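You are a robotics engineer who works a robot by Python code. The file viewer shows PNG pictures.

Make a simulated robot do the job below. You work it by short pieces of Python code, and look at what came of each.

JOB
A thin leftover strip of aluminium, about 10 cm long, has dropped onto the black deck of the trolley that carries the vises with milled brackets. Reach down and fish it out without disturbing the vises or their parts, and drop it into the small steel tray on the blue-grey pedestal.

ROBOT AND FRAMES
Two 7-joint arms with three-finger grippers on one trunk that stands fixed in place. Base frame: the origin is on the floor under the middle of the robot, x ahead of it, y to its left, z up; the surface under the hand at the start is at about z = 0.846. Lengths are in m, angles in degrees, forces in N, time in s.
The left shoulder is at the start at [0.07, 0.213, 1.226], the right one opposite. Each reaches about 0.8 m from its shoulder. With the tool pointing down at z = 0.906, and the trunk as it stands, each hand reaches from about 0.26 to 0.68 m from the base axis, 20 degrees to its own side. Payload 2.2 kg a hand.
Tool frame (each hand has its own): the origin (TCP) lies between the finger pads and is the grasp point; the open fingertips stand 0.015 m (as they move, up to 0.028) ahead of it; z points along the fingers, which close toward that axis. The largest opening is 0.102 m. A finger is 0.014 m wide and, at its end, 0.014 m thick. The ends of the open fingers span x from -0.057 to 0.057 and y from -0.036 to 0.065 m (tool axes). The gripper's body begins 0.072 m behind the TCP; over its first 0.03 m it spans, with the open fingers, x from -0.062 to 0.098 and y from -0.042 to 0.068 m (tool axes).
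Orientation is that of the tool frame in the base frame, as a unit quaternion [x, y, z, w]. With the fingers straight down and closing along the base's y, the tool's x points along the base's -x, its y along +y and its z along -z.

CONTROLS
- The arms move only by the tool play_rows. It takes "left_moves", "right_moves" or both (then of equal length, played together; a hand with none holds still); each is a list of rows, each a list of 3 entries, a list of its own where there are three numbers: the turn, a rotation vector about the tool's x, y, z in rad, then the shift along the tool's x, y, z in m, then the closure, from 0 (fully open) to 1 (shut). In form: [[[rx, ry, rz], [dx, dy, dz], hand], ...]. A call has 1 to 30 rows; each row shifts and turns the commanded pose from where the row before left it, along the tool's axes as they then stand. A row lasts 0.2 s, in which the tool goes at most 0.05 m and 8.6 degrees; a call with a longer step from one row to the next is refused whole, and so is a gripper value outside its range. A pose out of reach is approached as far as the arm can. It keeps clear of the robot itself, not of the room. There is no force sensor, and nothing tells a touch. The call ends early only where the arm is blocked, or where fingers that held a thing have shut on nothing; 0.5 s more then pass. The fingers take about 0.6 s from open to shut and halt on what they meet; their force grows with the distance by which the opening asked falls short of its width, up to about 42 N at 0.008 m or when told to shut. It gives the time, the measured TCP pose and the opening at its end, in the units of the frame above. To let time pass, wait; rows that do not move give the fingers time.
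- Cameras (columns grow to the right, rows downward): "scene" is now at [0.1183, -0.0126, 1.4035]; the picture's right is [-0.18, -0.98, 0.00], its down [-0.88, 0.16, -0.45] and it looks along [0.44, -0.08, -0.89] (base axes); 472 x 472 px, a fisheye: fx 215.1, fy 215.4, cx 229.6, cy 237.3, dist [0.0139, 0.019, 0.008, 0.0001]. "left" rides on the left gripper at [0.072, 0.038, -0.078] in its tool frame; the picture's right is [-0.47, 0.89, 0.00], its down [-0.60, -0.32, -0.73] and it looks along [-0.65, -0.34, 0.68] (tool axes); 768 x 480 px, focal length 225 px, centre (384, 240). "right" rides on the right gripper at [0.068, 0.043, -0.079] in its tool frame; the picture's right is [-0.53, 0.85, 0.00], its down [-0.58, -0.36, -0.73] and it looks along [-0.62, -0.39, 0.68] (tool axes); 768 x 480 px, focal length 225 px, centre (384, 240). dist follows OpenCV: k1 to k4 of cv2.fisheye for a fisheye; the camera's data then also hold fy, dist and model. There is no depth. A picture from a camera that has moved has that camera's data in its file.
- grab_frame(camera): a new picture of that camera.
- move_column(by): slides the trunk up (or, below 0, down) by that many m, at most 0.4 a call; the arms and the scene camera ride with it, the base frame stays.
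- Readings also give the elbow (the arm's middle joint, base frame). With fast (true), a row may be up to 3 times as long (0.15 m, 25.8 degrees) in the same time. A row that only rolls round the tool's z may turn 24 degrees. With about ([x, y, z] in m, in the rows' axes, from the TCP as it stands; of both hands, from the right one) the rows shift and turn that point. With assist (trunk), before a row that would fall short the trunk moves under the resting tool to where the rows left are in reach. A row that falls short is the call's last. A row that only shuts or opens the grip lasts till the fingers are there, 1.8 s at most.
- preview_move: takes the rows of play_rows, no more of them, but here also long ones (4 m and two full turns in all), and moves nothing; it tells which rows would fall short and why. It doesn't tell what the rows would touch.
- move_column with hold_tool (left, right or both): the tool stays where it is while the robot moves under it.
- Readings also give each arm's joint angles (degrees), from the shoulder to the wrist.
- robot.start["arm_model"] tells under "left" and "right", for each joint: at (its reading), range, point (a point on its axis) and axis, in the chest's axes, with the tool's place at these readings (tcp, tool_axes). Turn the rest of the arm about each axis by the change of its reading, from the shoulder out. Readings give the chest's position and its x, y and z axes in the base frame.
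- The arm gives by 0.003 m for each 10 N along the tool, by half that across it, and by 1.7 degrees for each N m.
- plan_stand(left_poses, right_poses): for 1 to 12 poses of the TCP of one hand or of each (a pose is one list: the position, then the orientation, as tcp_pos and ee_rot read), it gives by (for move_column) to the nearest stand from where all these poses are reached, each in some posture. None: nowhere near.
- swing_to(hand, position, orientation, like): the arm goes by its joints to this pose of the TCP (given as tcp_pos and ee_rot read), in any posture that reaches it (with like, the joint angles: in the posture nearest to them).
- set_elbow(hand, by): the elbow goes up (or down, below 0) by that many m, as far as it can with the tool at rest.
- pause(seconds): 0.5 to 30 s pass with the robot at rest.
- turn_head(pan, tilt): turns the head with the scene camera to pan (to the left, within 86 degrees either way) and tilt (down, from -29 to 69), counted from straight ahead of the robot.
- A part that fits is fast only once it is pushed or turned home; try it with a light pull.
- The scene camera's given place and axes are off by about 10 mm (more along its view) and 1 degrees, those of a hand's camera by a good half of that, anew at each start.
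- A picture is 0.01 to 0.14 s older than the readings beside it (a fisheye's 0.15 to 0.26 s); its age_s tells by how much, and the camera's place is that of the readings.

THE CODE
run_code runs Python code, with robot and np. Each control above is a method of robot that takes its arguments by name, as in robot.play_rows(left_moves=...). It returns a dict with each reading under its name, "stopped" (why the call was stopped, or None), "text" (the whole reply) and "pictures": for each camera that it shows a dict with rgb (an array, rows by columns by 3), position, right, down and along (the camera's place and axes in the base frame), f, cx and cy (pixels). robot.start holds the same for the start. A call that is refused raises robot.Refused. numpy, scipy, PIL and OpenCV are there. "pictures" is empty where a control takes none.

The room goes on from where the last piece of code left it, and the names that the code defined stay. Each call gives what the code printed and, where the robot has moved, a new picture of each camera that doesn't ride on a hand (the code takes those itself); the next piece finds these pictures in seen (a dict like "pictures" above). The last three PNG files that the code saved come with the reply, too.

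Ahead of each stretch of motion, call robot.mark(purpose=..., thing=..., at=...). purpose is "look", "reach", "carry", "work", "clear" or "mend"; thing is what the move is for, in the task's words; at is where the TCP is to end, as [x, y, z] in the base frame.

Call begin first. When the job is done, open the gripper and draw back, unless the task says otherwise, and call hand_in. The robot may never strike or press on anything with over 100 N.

Request:
begin()

```text
The code runs in /workdir/runs/start0.
time_s: 0.0
left_tcp_pos: [0.4453, 0.3589, 1.1291]
left_ee_rot: [-0.001, 1.0, -0.001, 0.0]
left_opening: 0.1001
left_joint angles: [-30.2, 124.4, 30.3, 99.5, 118.3, -81.2, 25.0]
left_elbow: [0.1841, 0.4555, 1.3728]
right_tcp_pos: [0.4416, -0.0444, 1.152]
right_ee_rot: [0.0, 1.0, 0.0, 0.0]
right_opening: 0.0996
right_joint angles: [102.5, 21.9, -79.4, 96.1, -76.5, 103.6, -103.1]
right_elbow: [0.3509, -0.302, 1.2958]
trunk travel left (down, up): [-0.764, 0.176]
chest position: [-0.0002, -0.0002, 1.2259]
chest axes: [[1.0, 0.0, 0.0], [0.0, 1.0, 0.0], [0.0, 0.0, 1.0]]
head pan, tilt: [-10.4, 63.4]
at 0 s; pictures: scene
```

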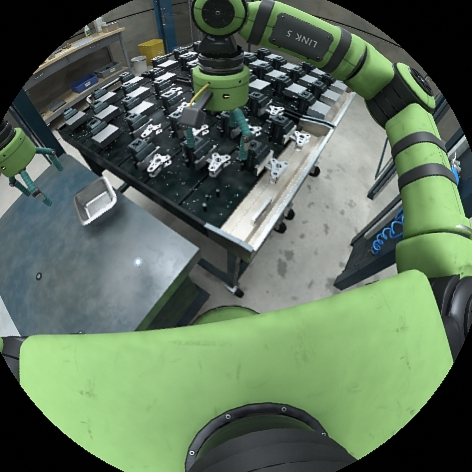

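```python
from PIL import Image
import cv2, json
print(robot.start.keys())
print(robot.start['text'])
print(robot.start['arm_model'])
P={}
for c in ['scene','left','right']:
    r=robot.grab_frame(camera=c)
    p=r['pictures'][c]; P[c]=p
    print(c,{k:v for k,v in p.items() if k!='rgb'})
    im=Image.fromarray(p['rgb'])
    s=3 if c=='scene' else 2
    im.resize((im.width*s,im.height*s),Image.LANCZOS).save(c+'0.png')
```

```text
dict_keys(['stopped', 'text', 'time_s', 'left_tcp_pos', 'left_ee_rot', 'left_opening', 'left_joint angles', 'left_elbow', 'right_tcp_pos', 'right_ee_rot', 'right_opening', 'right_joint angles', 'right_elbow', 'trunk travel left (down, up)', 'chest position', 'chest axes', 'head pan, tilt', 'pictures', 'arm_model'])
time_s: 0.0
left_tcp_pos: [0.4453, 0.3589, 1.1291]
left_ee_rot: [-0.001, 1.0, -0.001, 0.0]
left_opening: 0.1001
left_joint angles: [-30.2, 124.4, 30.3, 99.5, 118.3, -81.2, 25.0]
left_elbow: [0.1841, 0.4555, 1.3728]
right_tcp_pos: [0.4416, -0.0444, 1.152]
right_ee_rot: [0.0, 1.0, 0.0, 0.0]
right_opening: 0.0996
right_joint angles: [102.5, 21.9, -79.4, 96.1, -76.5, 103.6, -103.1]
right_elbow: [0.3509, -0.302, 1.2958]
trunk travel left (down, up): [-0.764, 0.176]
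chest position: [-0.0002, -0.0002, 1.2259]
chest axes: [[1.0, 0.0, 0.0], [0.0, 1.0, 0.0], [0.0, 0.0, 1.0]]
head pan, tilt: [-10.4, 63.4]
{'left': {'at': [-30.18, 124.35, 30.32, 99.48, 118.3, -81.17, 25.02], 'range': [[-66.0, 170.0], [-23.0, 147.0], [-147.0, 147.0], [2.0, 144.0], [-164.0, 164.0], [-115.0, 115.0], [-172.0, 172.0]], 'point': [[0.07, 0.1462, 0.0], [0.07, 0.2133, 0.0], [0.0957, 0.288, 0.0441], [0.183, 0.4541, 0.145], [0.2754, 0.439, 0.1448], [0.445, 0.3601, 0.1159], [0.4451, 0.3601, 0.0609]], 'axis': [[0.0, -1.0, 0.0], [0.8645, 0.0, -0.5027], [-0.2837, -0.8256, -0.4878], [0.0781, 0.4871, -0.8698], [-0.896, 0.4169, 0.153], [-0.4219, -0.9066, -0.0005], [-0.0007, -0.0003, 1.0]], 'slides': [False, False, False, False, False, False, False], 'tcp': [0.4452, 0.3601, -0.0976], 'tool_axes': [[-1.0, -0.0012, -0.0007], [-0.0012, 1.0, 0.0003], [0.0007, 0.0003, -1.0]]}, 'right': {'at': [102.46, 21.91, -79.41, 96.14, -76.51, 103.62, -103.07], 'range': [[-66.0, 170.0], [-23.0, 147.0], [-147.0, 147.0], [2.0, 144.0], [-164.0, 164.0], [-115.0, 115.0], [-172.0, 172.0]], 'point': [[0.07, -0.1462, 0.0], [0.07, -0.2133, 0.0], [0.152, -0.247, 0.0181], [0.3524, -0.2996, 0.0678], [0.3988, -0.2231, 0.0953], [0.4404, -0.0439, 0.1399], [0.4404, -0.0439, 0.0849]], 'axis': [[0.0, -1.0, 0.0], [0.2157, 0.0, -0.9765], [0.906, -0.3731, 0.2001], [-0.279, -0.1704, 0.9451], [0.2198, 0.9467, 0.2356], [-0.9741, 0.2261, 0.0001], [-0.0001, 0.0001, -1.0]], 'slides': [False, False, False, False, False, False, False], 'tcp': [0.4404, -0.0439, -0.0736], 'tool_axes': [[-1.0, 0.0, 0.0001], [0.0, 1.0, 0.0001], [-0.0001, 0.0001, -1.0]]}}
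scene {'position': array([ 0.1183, -0.0126,  1.4035]), 'right': array([-0.1814, -0.9834,  0.    ]), 'down': array([-0.879 ,  0.1621, -0.4484]), 'along': array([ 0.441 , -0.0813, -0.8938]), 'f': 215.1, 'cx': 229.6, 'cy': 237.3, 'fy': 215.4, 'dist': array([0.0139, 0.019 , 0.008 , 0.0001]), 'model': 'fisheye', 'age_s': 0.219}
left {'position': array([0.3732, 0.3977, 1.2076]), 'right': array([4.646e-01, 8.855e-01, 4.000e-04]), 'down': array([ 0.6046, -0.3175,  0.7305]), 'along': array([ 0.647 , -0.3392, -0.6829]), 'f': 225.0, 'cx': 384.0, 'cy': 240.0, 'age_s': 0.043}
right {'position': array([ 3.7230e-01, -9.0000e-04,  1.2323e+00]), 'right': array([ 5.341e-01,  8.454e-01, -2.000e-04]), 'down': array([ 0.5772, -0.3646,  0.7307]), 'along': array([ 0.6176, -0.3904, -0.6828]), 'f': 225.0, 'cx': 384.0, 'cy': 240.0, 'age_s': 0.017}
at 0 s; pictures: scene0.png, left0.png, right0.png
```

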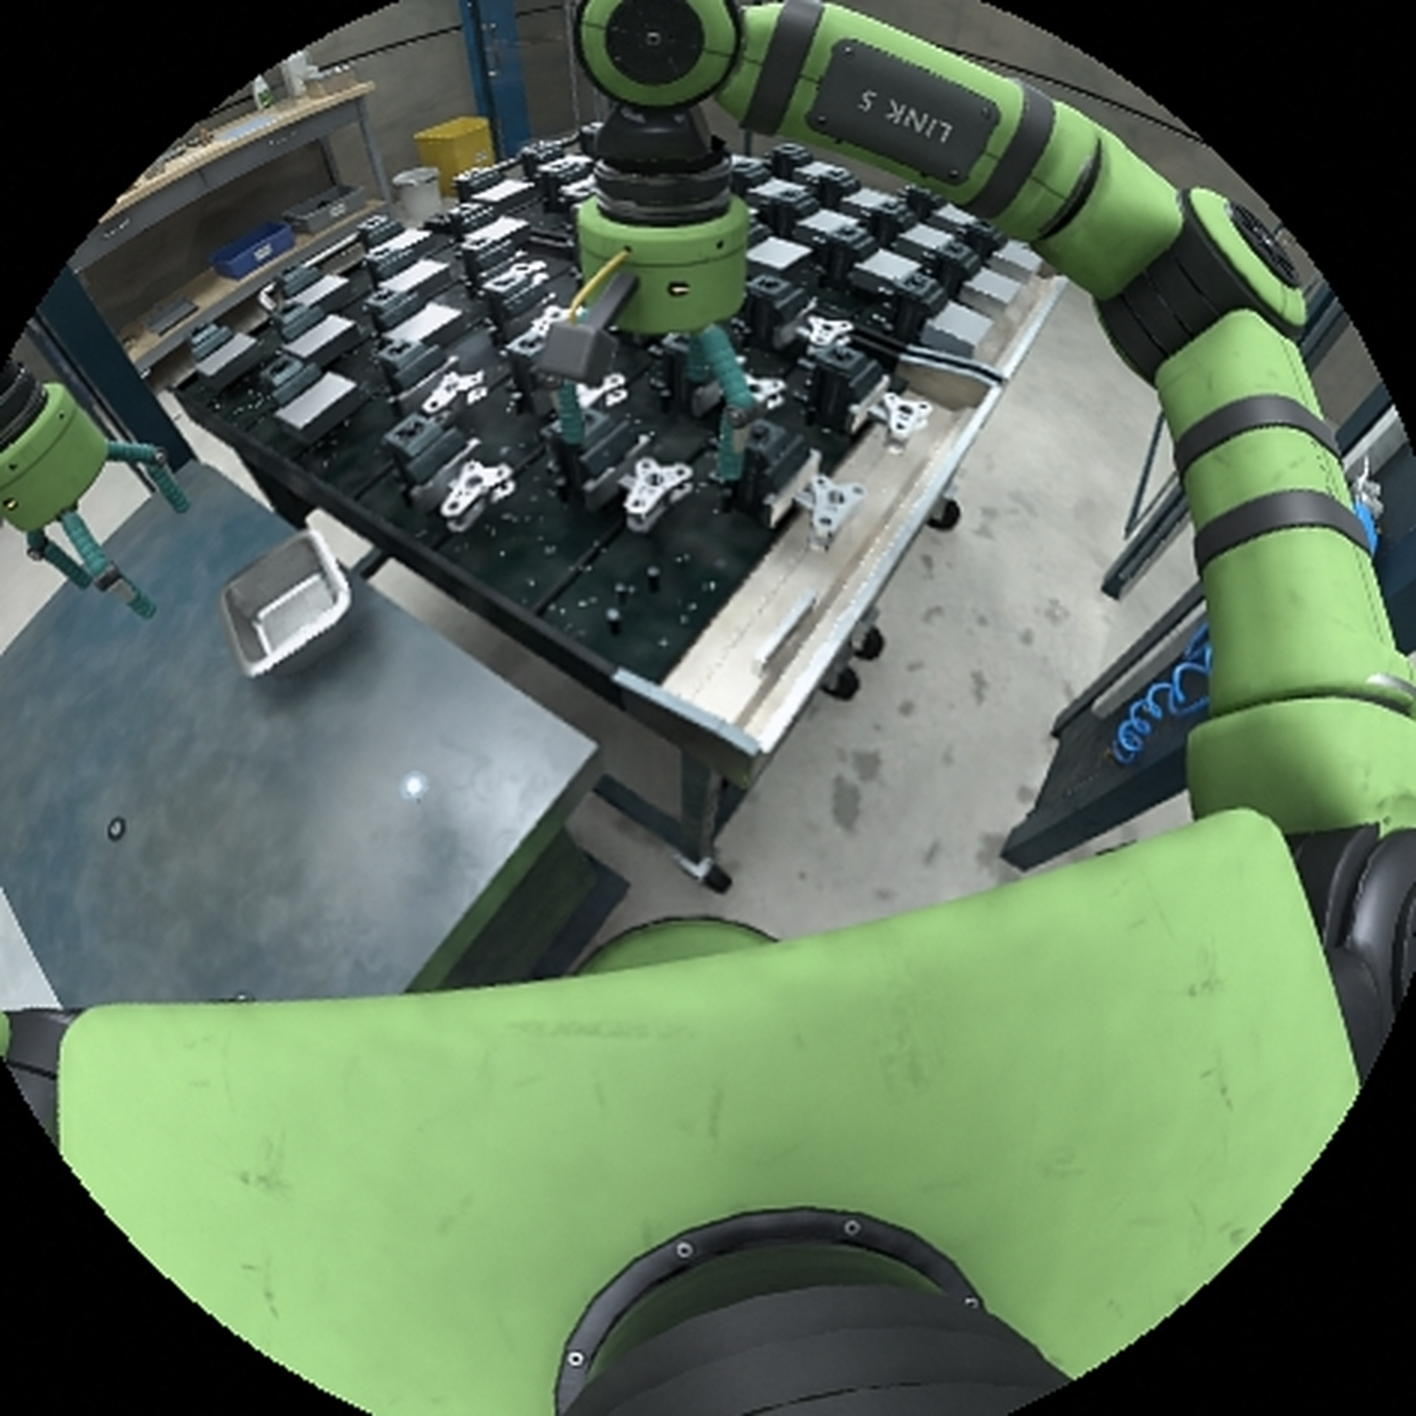

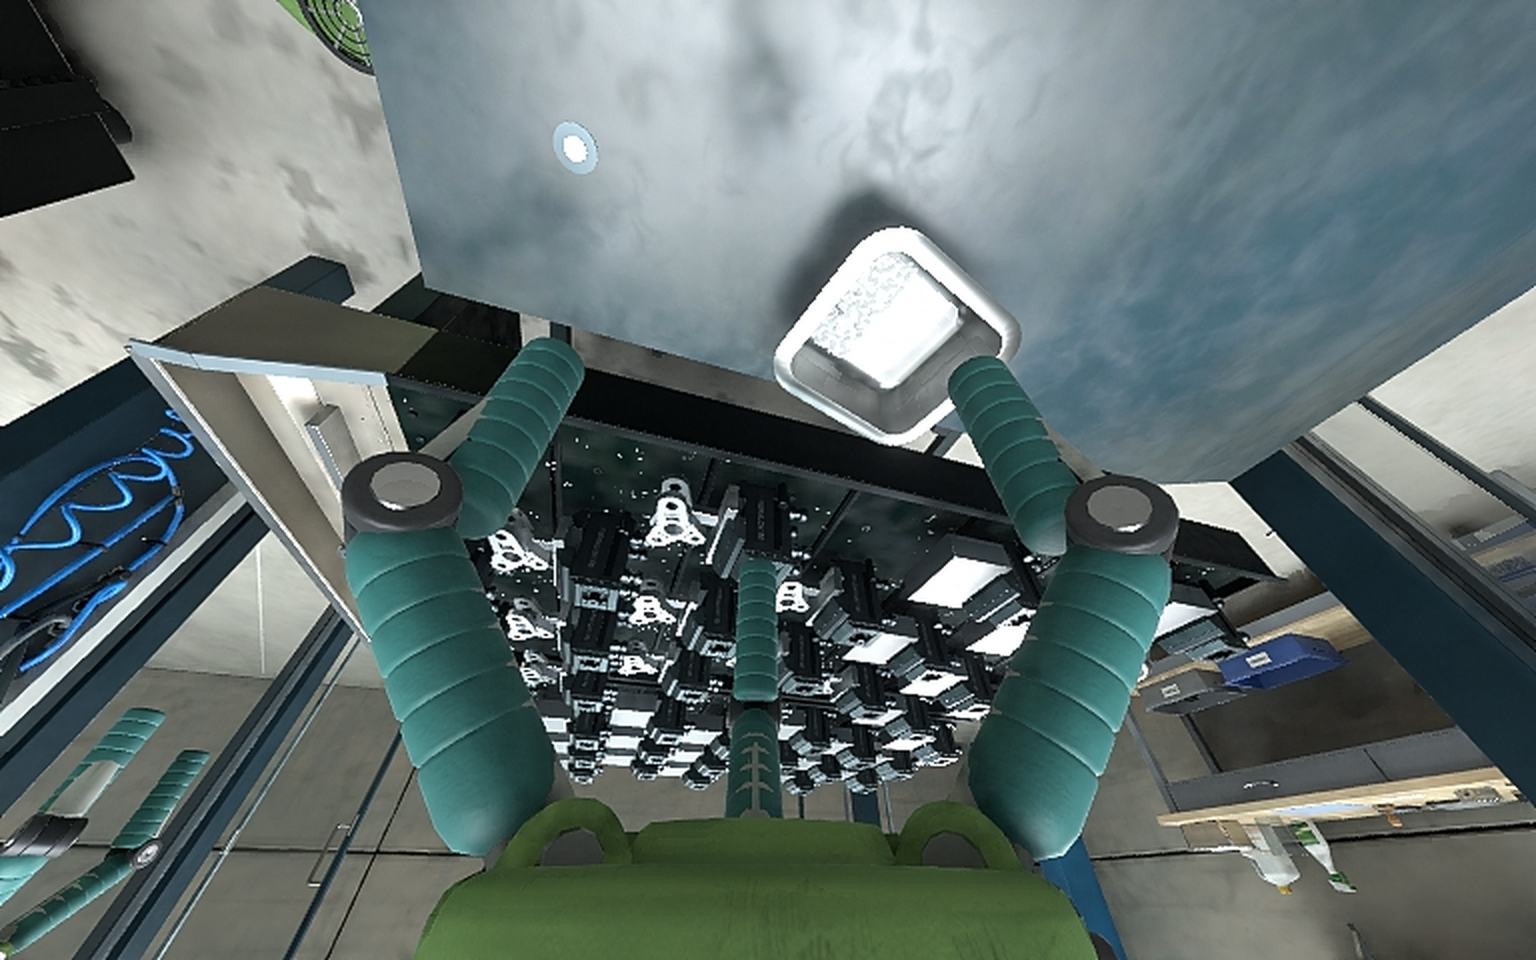

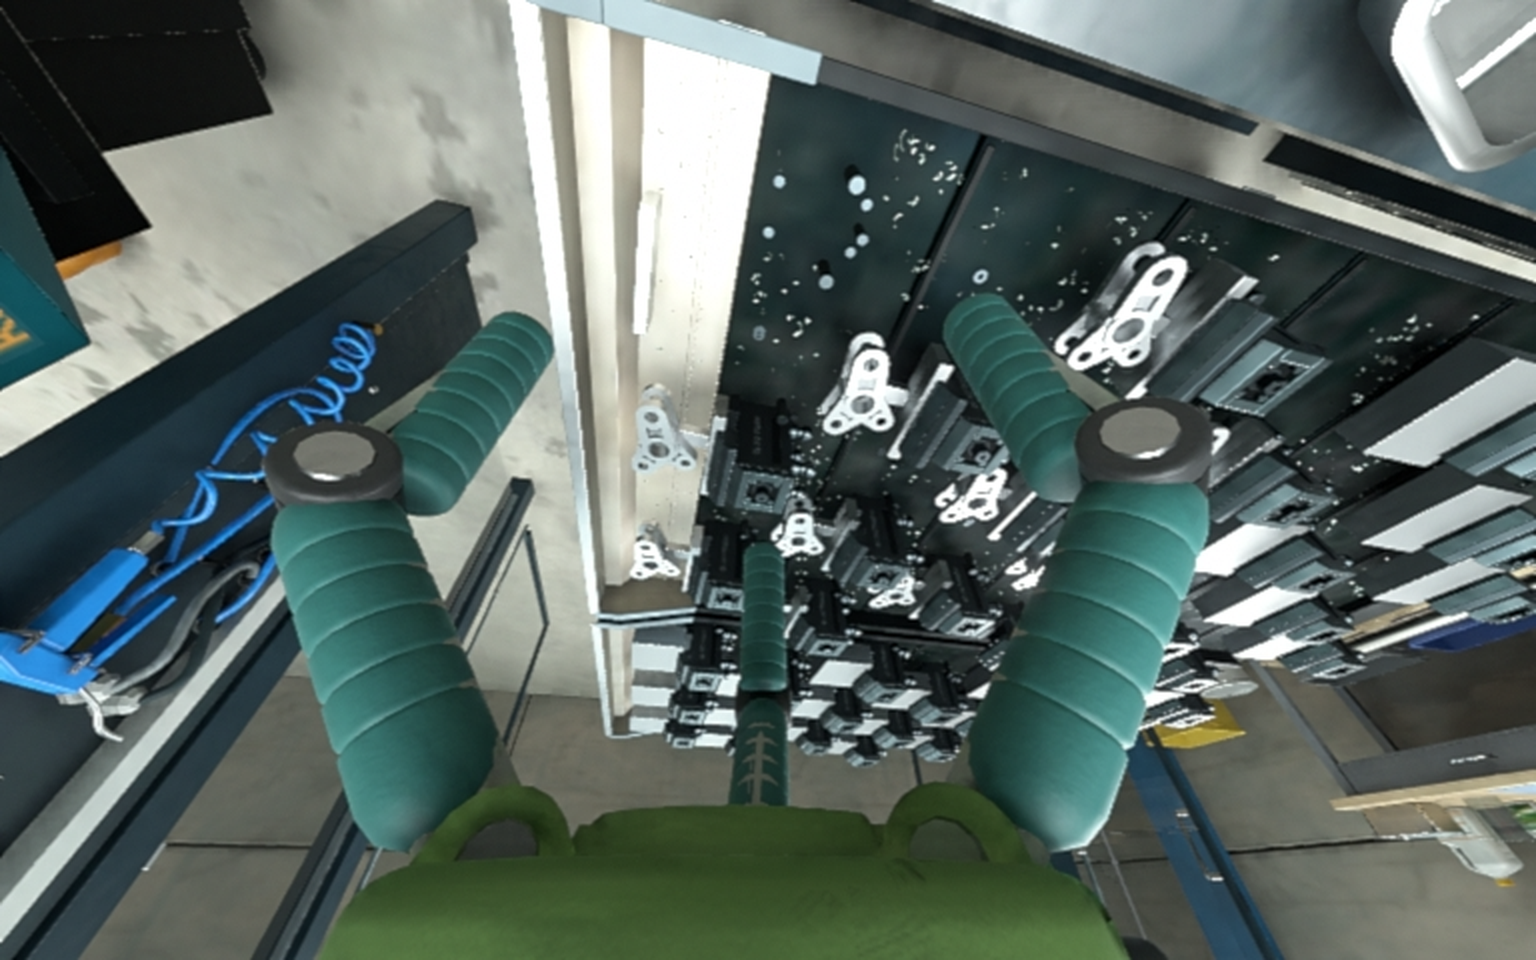

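```python
def crop(p,box,s,name,gamma=1.0):
    a=p['rgb'].astype(float)/255
    a=(a**gamma*255).astype(np.uint8)
    im=Image.fromarray(a).crop(box)
    im.resize((im.width*s,im.height*s),Image.BICUBIC).save(name)
crop(P['scene'],(170,130,330,270),8,'a.png')
crop(P['right'],(240,0,440,240),6,'b.png',2.0)
crop(P['left'],(50,130,250,300),6,'c.png')
```

```text
at 0 s; pictures: a.png, b.png, c.png
```

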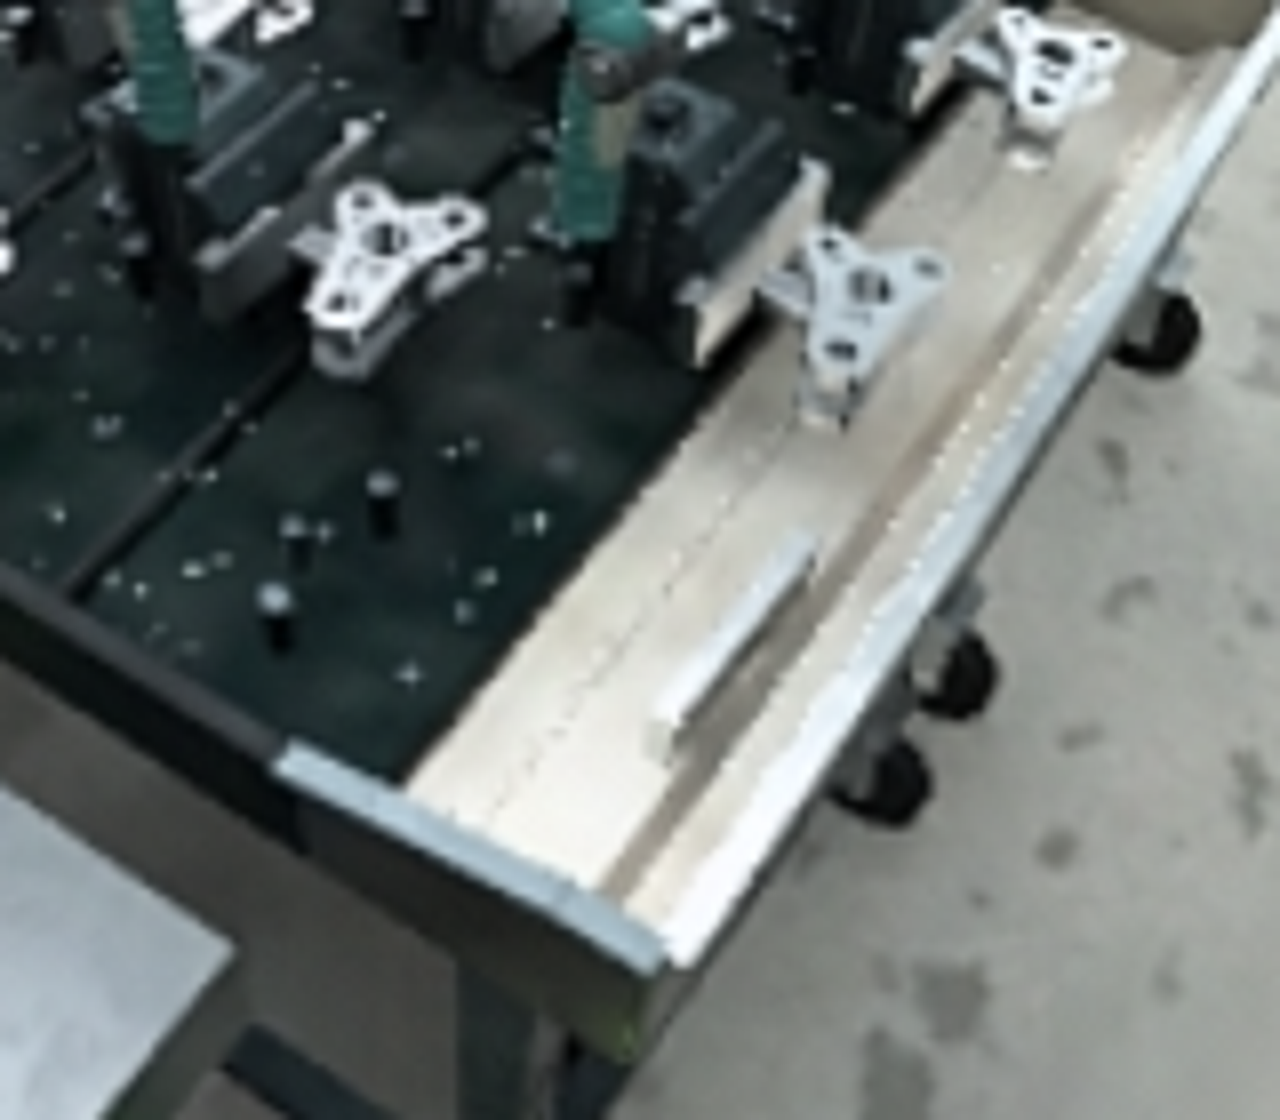

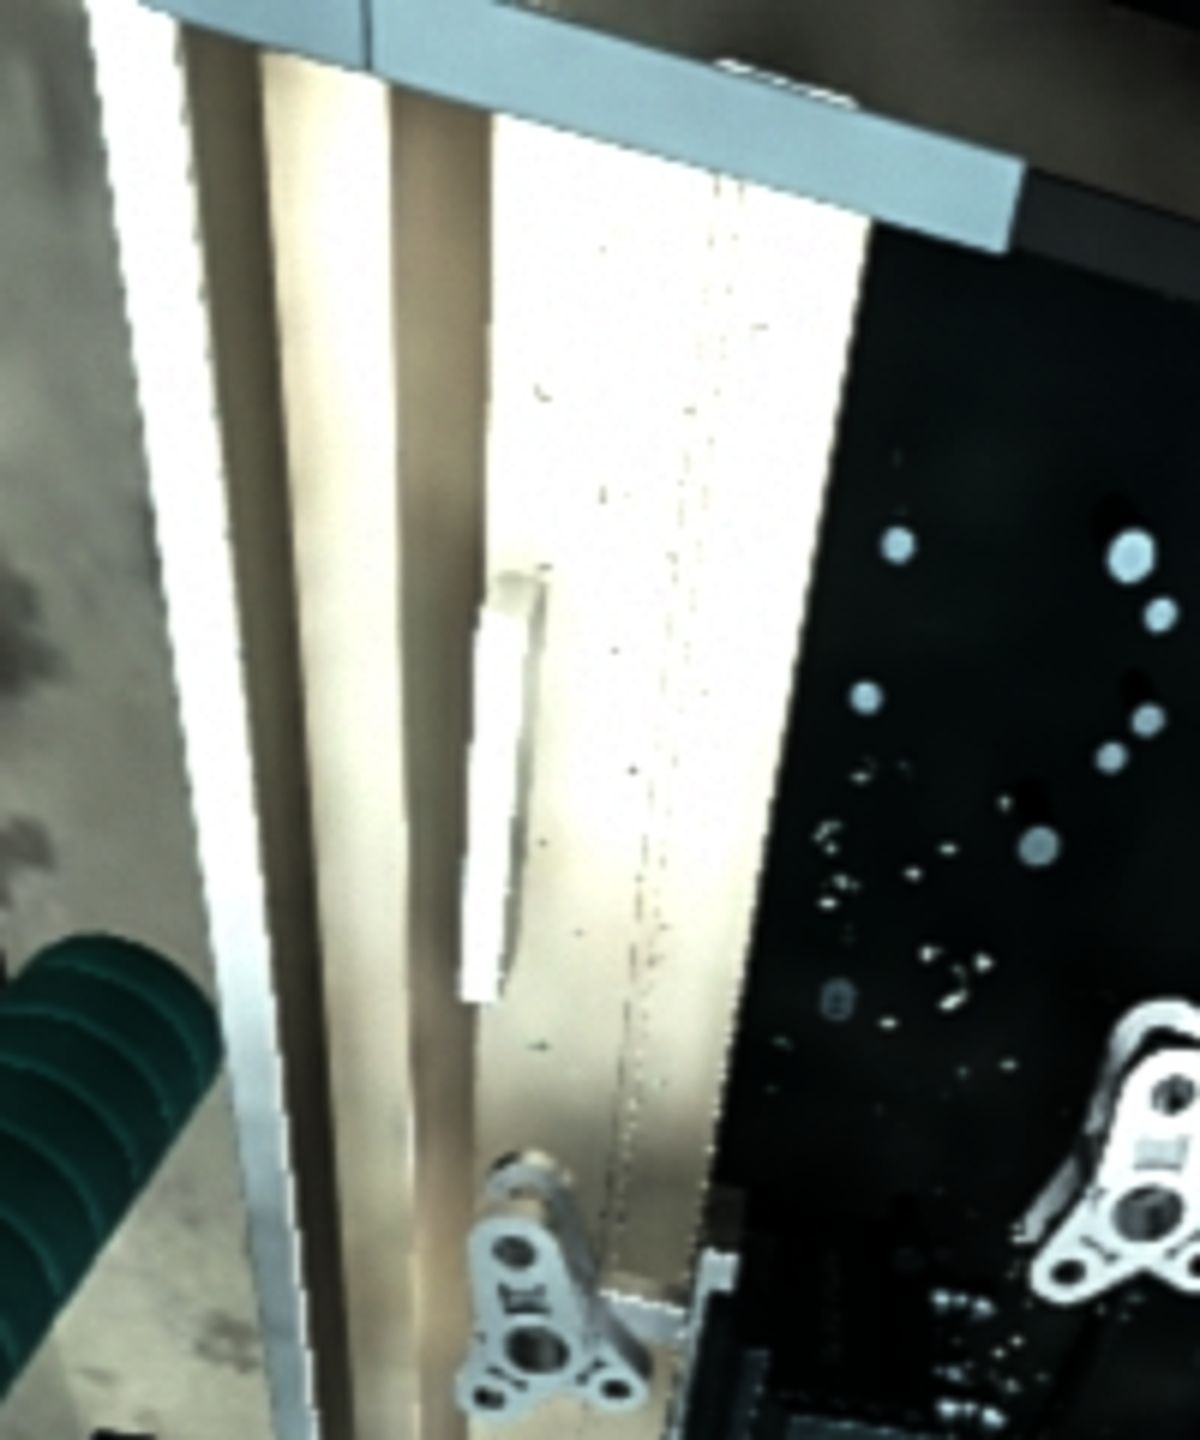

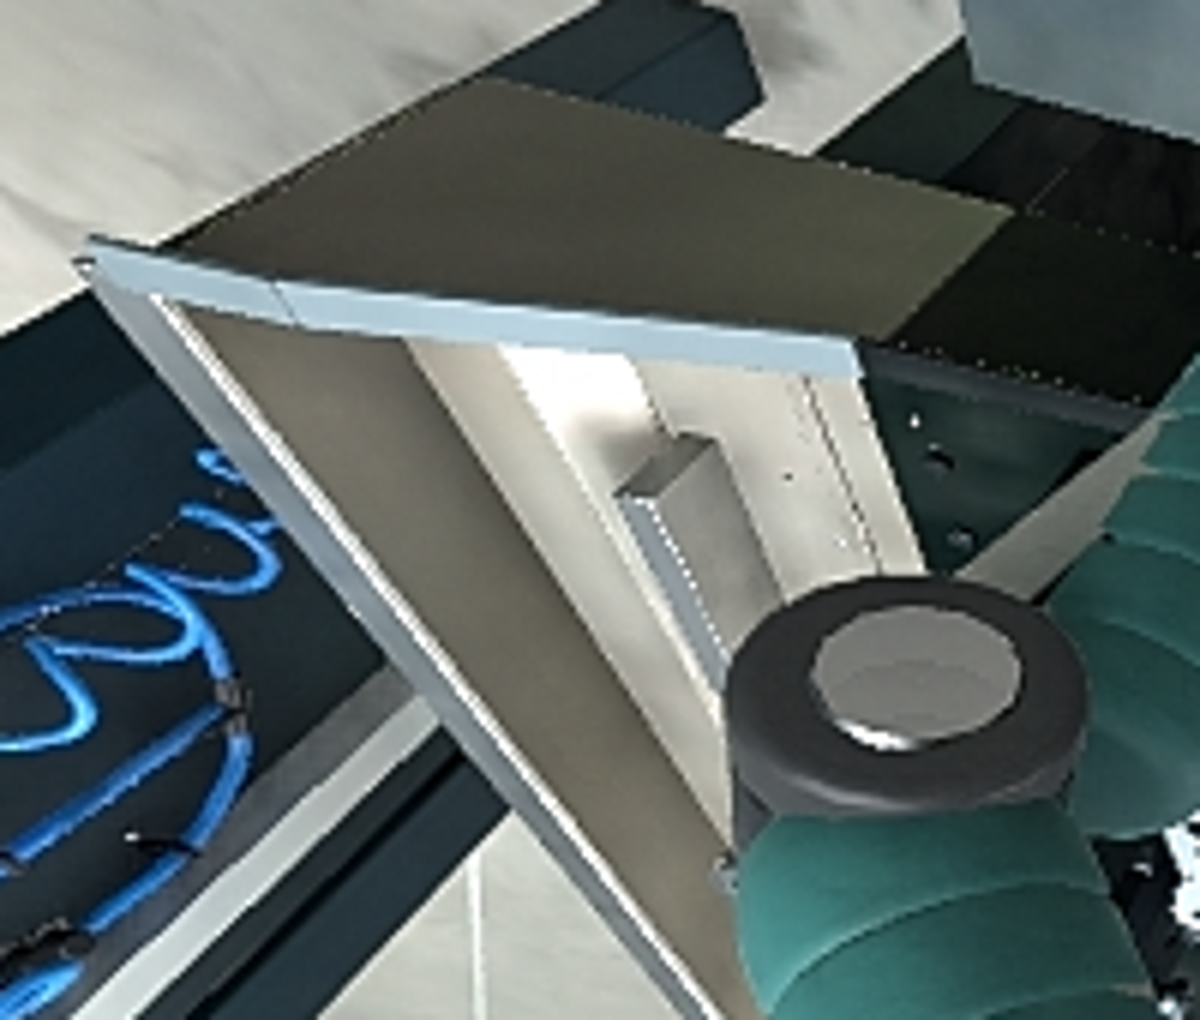

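```python
def ray(p,u,v):
    if p.get('model')=='fisheye':
        K=np.array([[p['f'],0,p['cx']],[0,p['fy'],p['cy']],[0,0,1.]])
        x,y=cv2.fisheye.undistortPoints(np.array([[[u,v]]],float),K,np.array(p['dist'],float))[0,0]
    else:
        x=(u-p['cx'])/p['f']; y=(v-p['cy'])/p['f']
    d=x*np.array(p['right'])+y*np.array(p['down'])+np.array(p['along'])
    return np.array(p['position'],float),d/np.linalg.norm(d)
def proj(p,X):
    X=np.atleast_2d(X)-np.array(p['position'])
    c=np.stack([X@p['right'],X@p['down'],X@p['along']],1)
    if p.get('model')=='fisheye':
        r=np.hypot(c[:,0],c[:,1]); th=np.arctan2(r,c[:,2]); k=p['dist']
        td=th*(1+k[0]*th**2+k[1]*th**4+k[2]*th**6+k[3]*th**8)
        return np.stack([p['cx']+p['f']*td*c[:,0]/r,p['cy']+p['fy']*td*c[:,1]/r],1)
    return np.stack([p['cx']+p['f']*c[:,0]/c[:,2],p['cy']+p['f']*c[:,1]/c[:,2]],1)
def tri(obs):
    A=np.zeros((3,3));b=np.zeros(3);R=[]
    for p,u,v in obs:
        o,d=ray(p,u,v);M=np.eye(3)-np.outer(d,d);A+=M;b+=M@o;R.append((o,M))
    X=np.linalg.solve(A,b)
    return X.round(4),[round(float(np.linalg.norm(M@(X-o))),4) for o,M in R]
def onz(p,u,v,z):
    o,d=ray(p,u,v);return (o+d*(z-o[2])/d[2]).round(4)
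S=lambda x,y:(P['scene'],170+x/8-.5,130+y/8-.5)
Rr=lambda x,y:(P['right'],240+x/6-.5,y/6-.5)
L=lambda x,y:(P['left'],50+x/6-.5,130+y/6-.5)
print('near top',tri([S(668,718),Rr(505,612),L(636,495)]), tri([Rr(505,612),L(636,495)]))
print('near bot',tri([S(660,752),Rr(520,572),L(697,437)]), tri([Rr(520,572),L(697,437)]))
print('far top',tri([S(803,537),Rr(481,1000)]))
print('rim end outer',tri([S(276,770),Rr(1025,160),L(853,340)]),tri([Rr(1025,160),L(853,340)]))
print('rim end inner',tri([S(292,742),Rr(1007,252),L(862,378)]),tri([Rr(1007,252),L(862,378)]))
print('rim seam inner',tri([Rr(368,72),L(297,325)]))
print('bolt',tri([S(274,598),Rr(1131,555)]),tri([S(381,485),Rr(1038,846)]))
print('bracket hole',tri([S(872,288),Rr(537,1350)]),tri([S(840,349),Rr(514,1250)]))
print('deck dot',tri([S(410,674),Rr(898,545)]),tri([S(464,611),Rr(866,697)]))
crop(P['scene'],(40,30,370,230),5,'a.png',0.7)
crop(P['right'],(340,40,768,400),4,'b.png',0.7)
crop(P['left'],(190,180,660,410),4,'c.png',0.7)
```

```text
near top (array([ 0.4171, -0.1313,  0.8704]), [0.0105, 0.0081, 0.0037]) (array([ 0.4138, -0.1271,  0.8685]), [0.0032, 0.0032])
near bot (array([ 0.4171, -0.131 ,  0.842 ]), [0.0123, 0.0091, 0.0052]) (array([ 0.413 , -0.1284,  0.8373]), [0.0038, 0.0038])
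far top (array([ 0.4765, -0.1957,  0.8947]), [0.0068, 0.0068])
rim end outer (array([0.4125, 0.0097, 0.8868]), [0.0097, 0.0079, 0.0042]) (array([0.4092, 0.0131, 0.8839]), [0.0036, 0.0036])
rim end inner (array([0.4214, 0.0017, 0.8887]), [0.0091, 0.0071, 0.0041]) (array([0.4183, 0.0041, 0.8851]), [0.0031, 0.0031])
rim seam inner (array([ 0.3381, -0.0758,  0.9111]), [0.0032, 0.0032])
bolt (array([ 0.4603, -0.0011,  0.9335]), [0.004, 0.004]) (array([ 0.5019, -0.0427,  0.9314]), [0.0053, 0.0053])
bracket hole (array([ 0.5638, -0.2458,  0.9299]), [0.0081, 0.0081]) (array([ 0.5253, -0.2178,  0.9395]), [0.0081, 0.0081])
deck dot (array([ 0.443 , -0.0425,  0.8989]), [0.005, 0.005]) (array([ 0.4648, -0.0649,  0.8995]), [0.0059, 0.0059])
at 0 s; pictures: a.png, b.png, c.png
```

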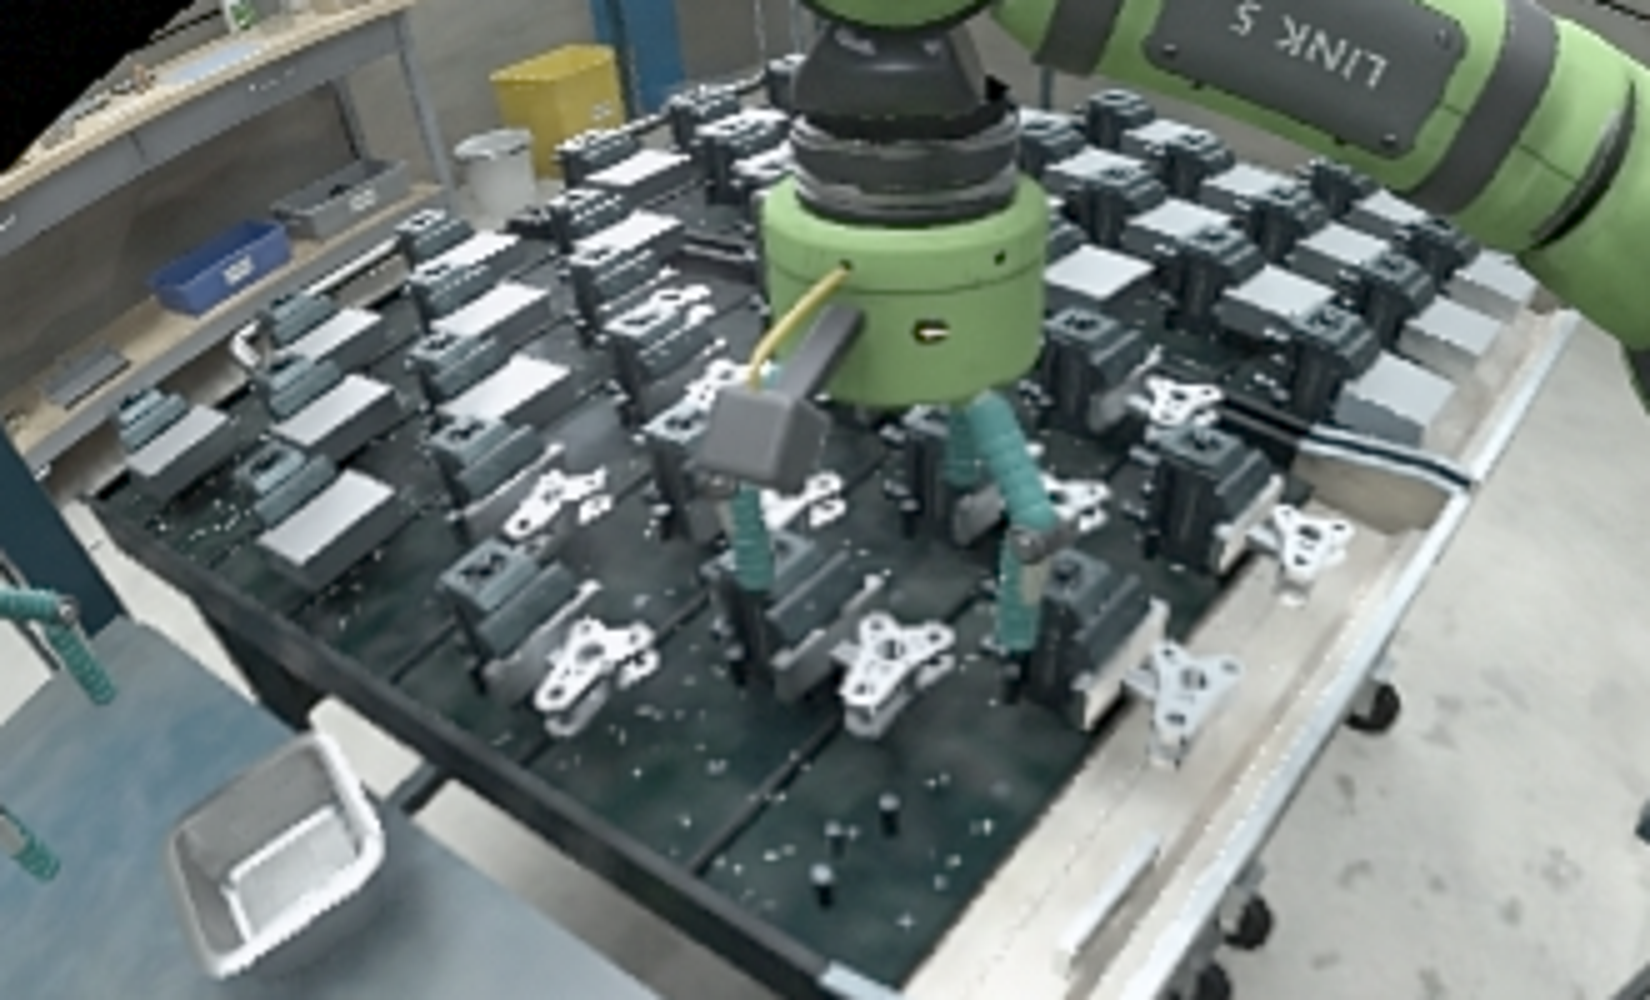

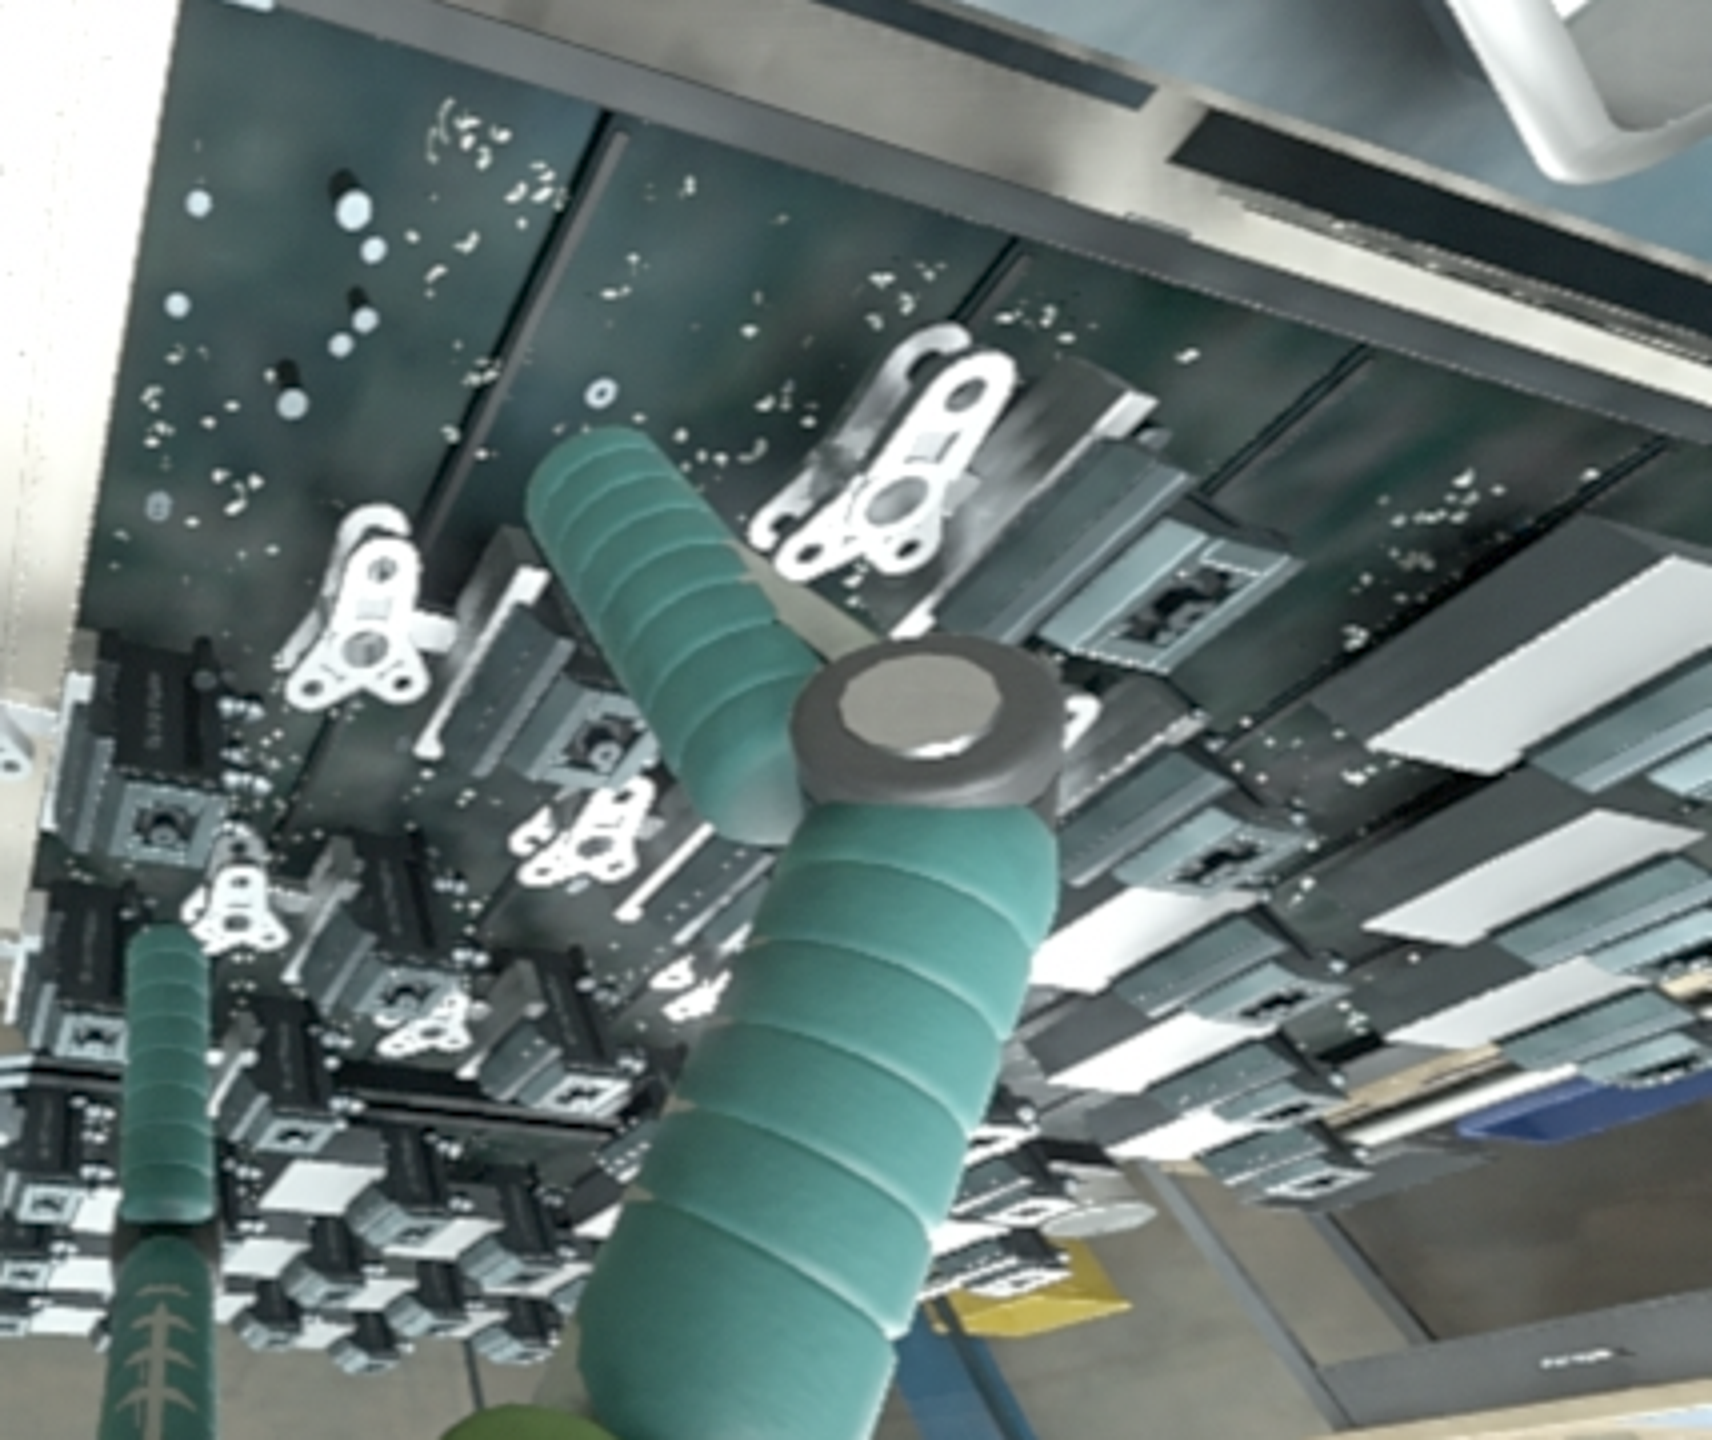

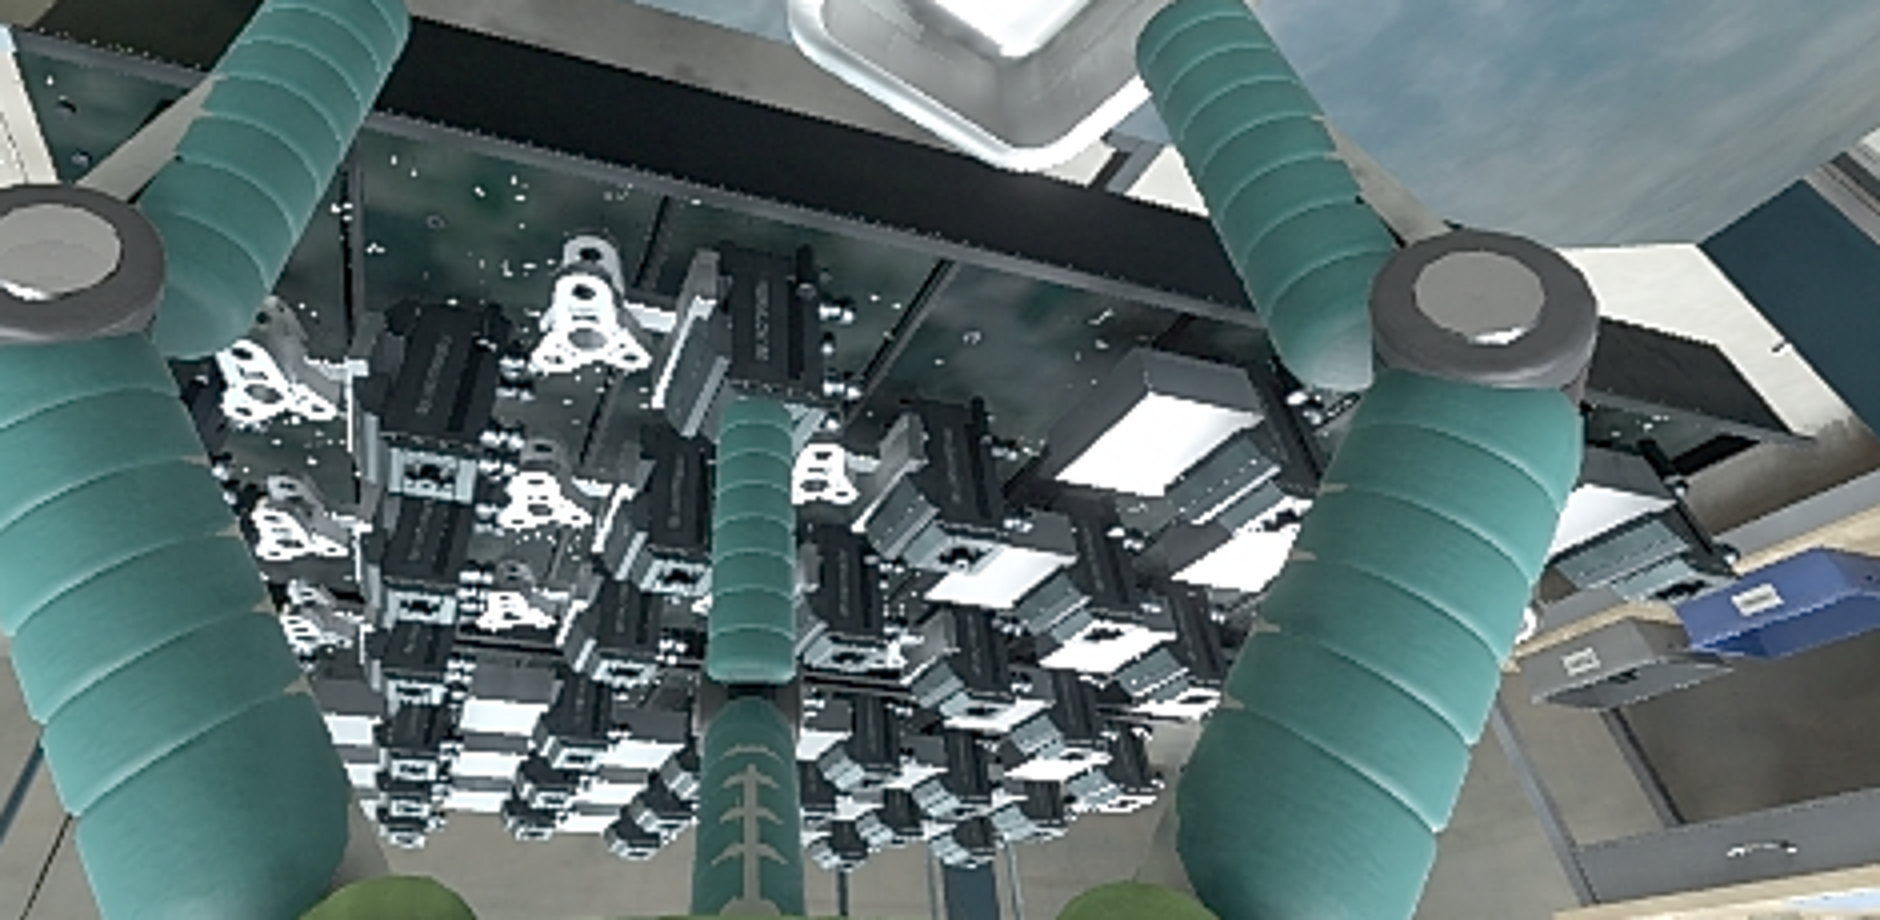

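```python
def avg(c,n=6):
    acc=[]
    for i in range(n):
        p=robot.grab_frame(camera=c)['pictures'][c]; acc.append(p['rgb'].astype(float))
    p=dict(p); p['rgb']=np.mean(acc,0).round().astype(np.uint8); return p
P0={c:avg(c) for c in ['scene','left','right']}
for c in P0: print(c,P0[c]['position'],P0[c]['along'])
from PIL import ImageDraw
def cropg(p,box,s,name,gamma=1.0,step=10,pts=None,lines=None):
    a=p['rgb'].astype(float)/255
    a=(a**gamma*255).astype(np.uint8)
    im=Image.fromarray(a).crop(box)
    im=im.resize((im.width*s,im.height*s),Image.BICUBIC)
    d=ImageDraw.Draw(im)
    T=lambda u,v:((u-box[0]+.5)*s,(v-box[1]+.5)*s)
    for u in range((box[0]//step+1)*step,box[2],step):
        x,_=T(u,0); d.line([(x,0),(x,8)],fill=(255,0,0)); d.text((x+2,8),str(u),fill=(255,0,0))
        for v in range((box[1]//step+1)*step,box[3],step):
            x,y=T(u,v); d.point([(x,y),(x+1,y),(x-1,y),(x,y+1),(x,y-1)],fill=(255,0,0))
    for v in range((box[1]//step+1)*step,box[3],step):
        _,y=T(0,v); d.line([(0,y),(8,y)],fill=(255,0,0)); d.text((10,y-5),str(v),fill=(255,0,0))
    if pts is not None:
        for u,v in proj(p,np.array(pts)):
            x,y=T(u,v); d.ellipse([x-3,y-3,x+3,y+3],outline=(255,0,255))
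    if lines is not None:
        for A,B in lines:
            q=proj(p,np.linspace(A,B,20)); d.line([T(*x) for x in q],fill=(255,0,255))
    im.save(name)
cropg(P0['scene'],(60,140,220,290),8,'a.png')
cropg(P0['left'],(190,40,530,300),5,'b.png',1.3)
cropg(P0['right'],(500,0,768,220),6,'c.png',1.2)
```

```text
scene [ 0.1183 -0.0126  1.4035] [ 0.441  -0.0813 -0.8938]
left [0.3732 0.3977 1.2076] [ 0.647  -0.3392 -0.6829]
right [ 3.7230e-01 -9.0000e-04  1.2323e+00] [ 0.6176 -0.3904 -0.6828]
at 0 s; pictures: a.png, b.png, c.png
```

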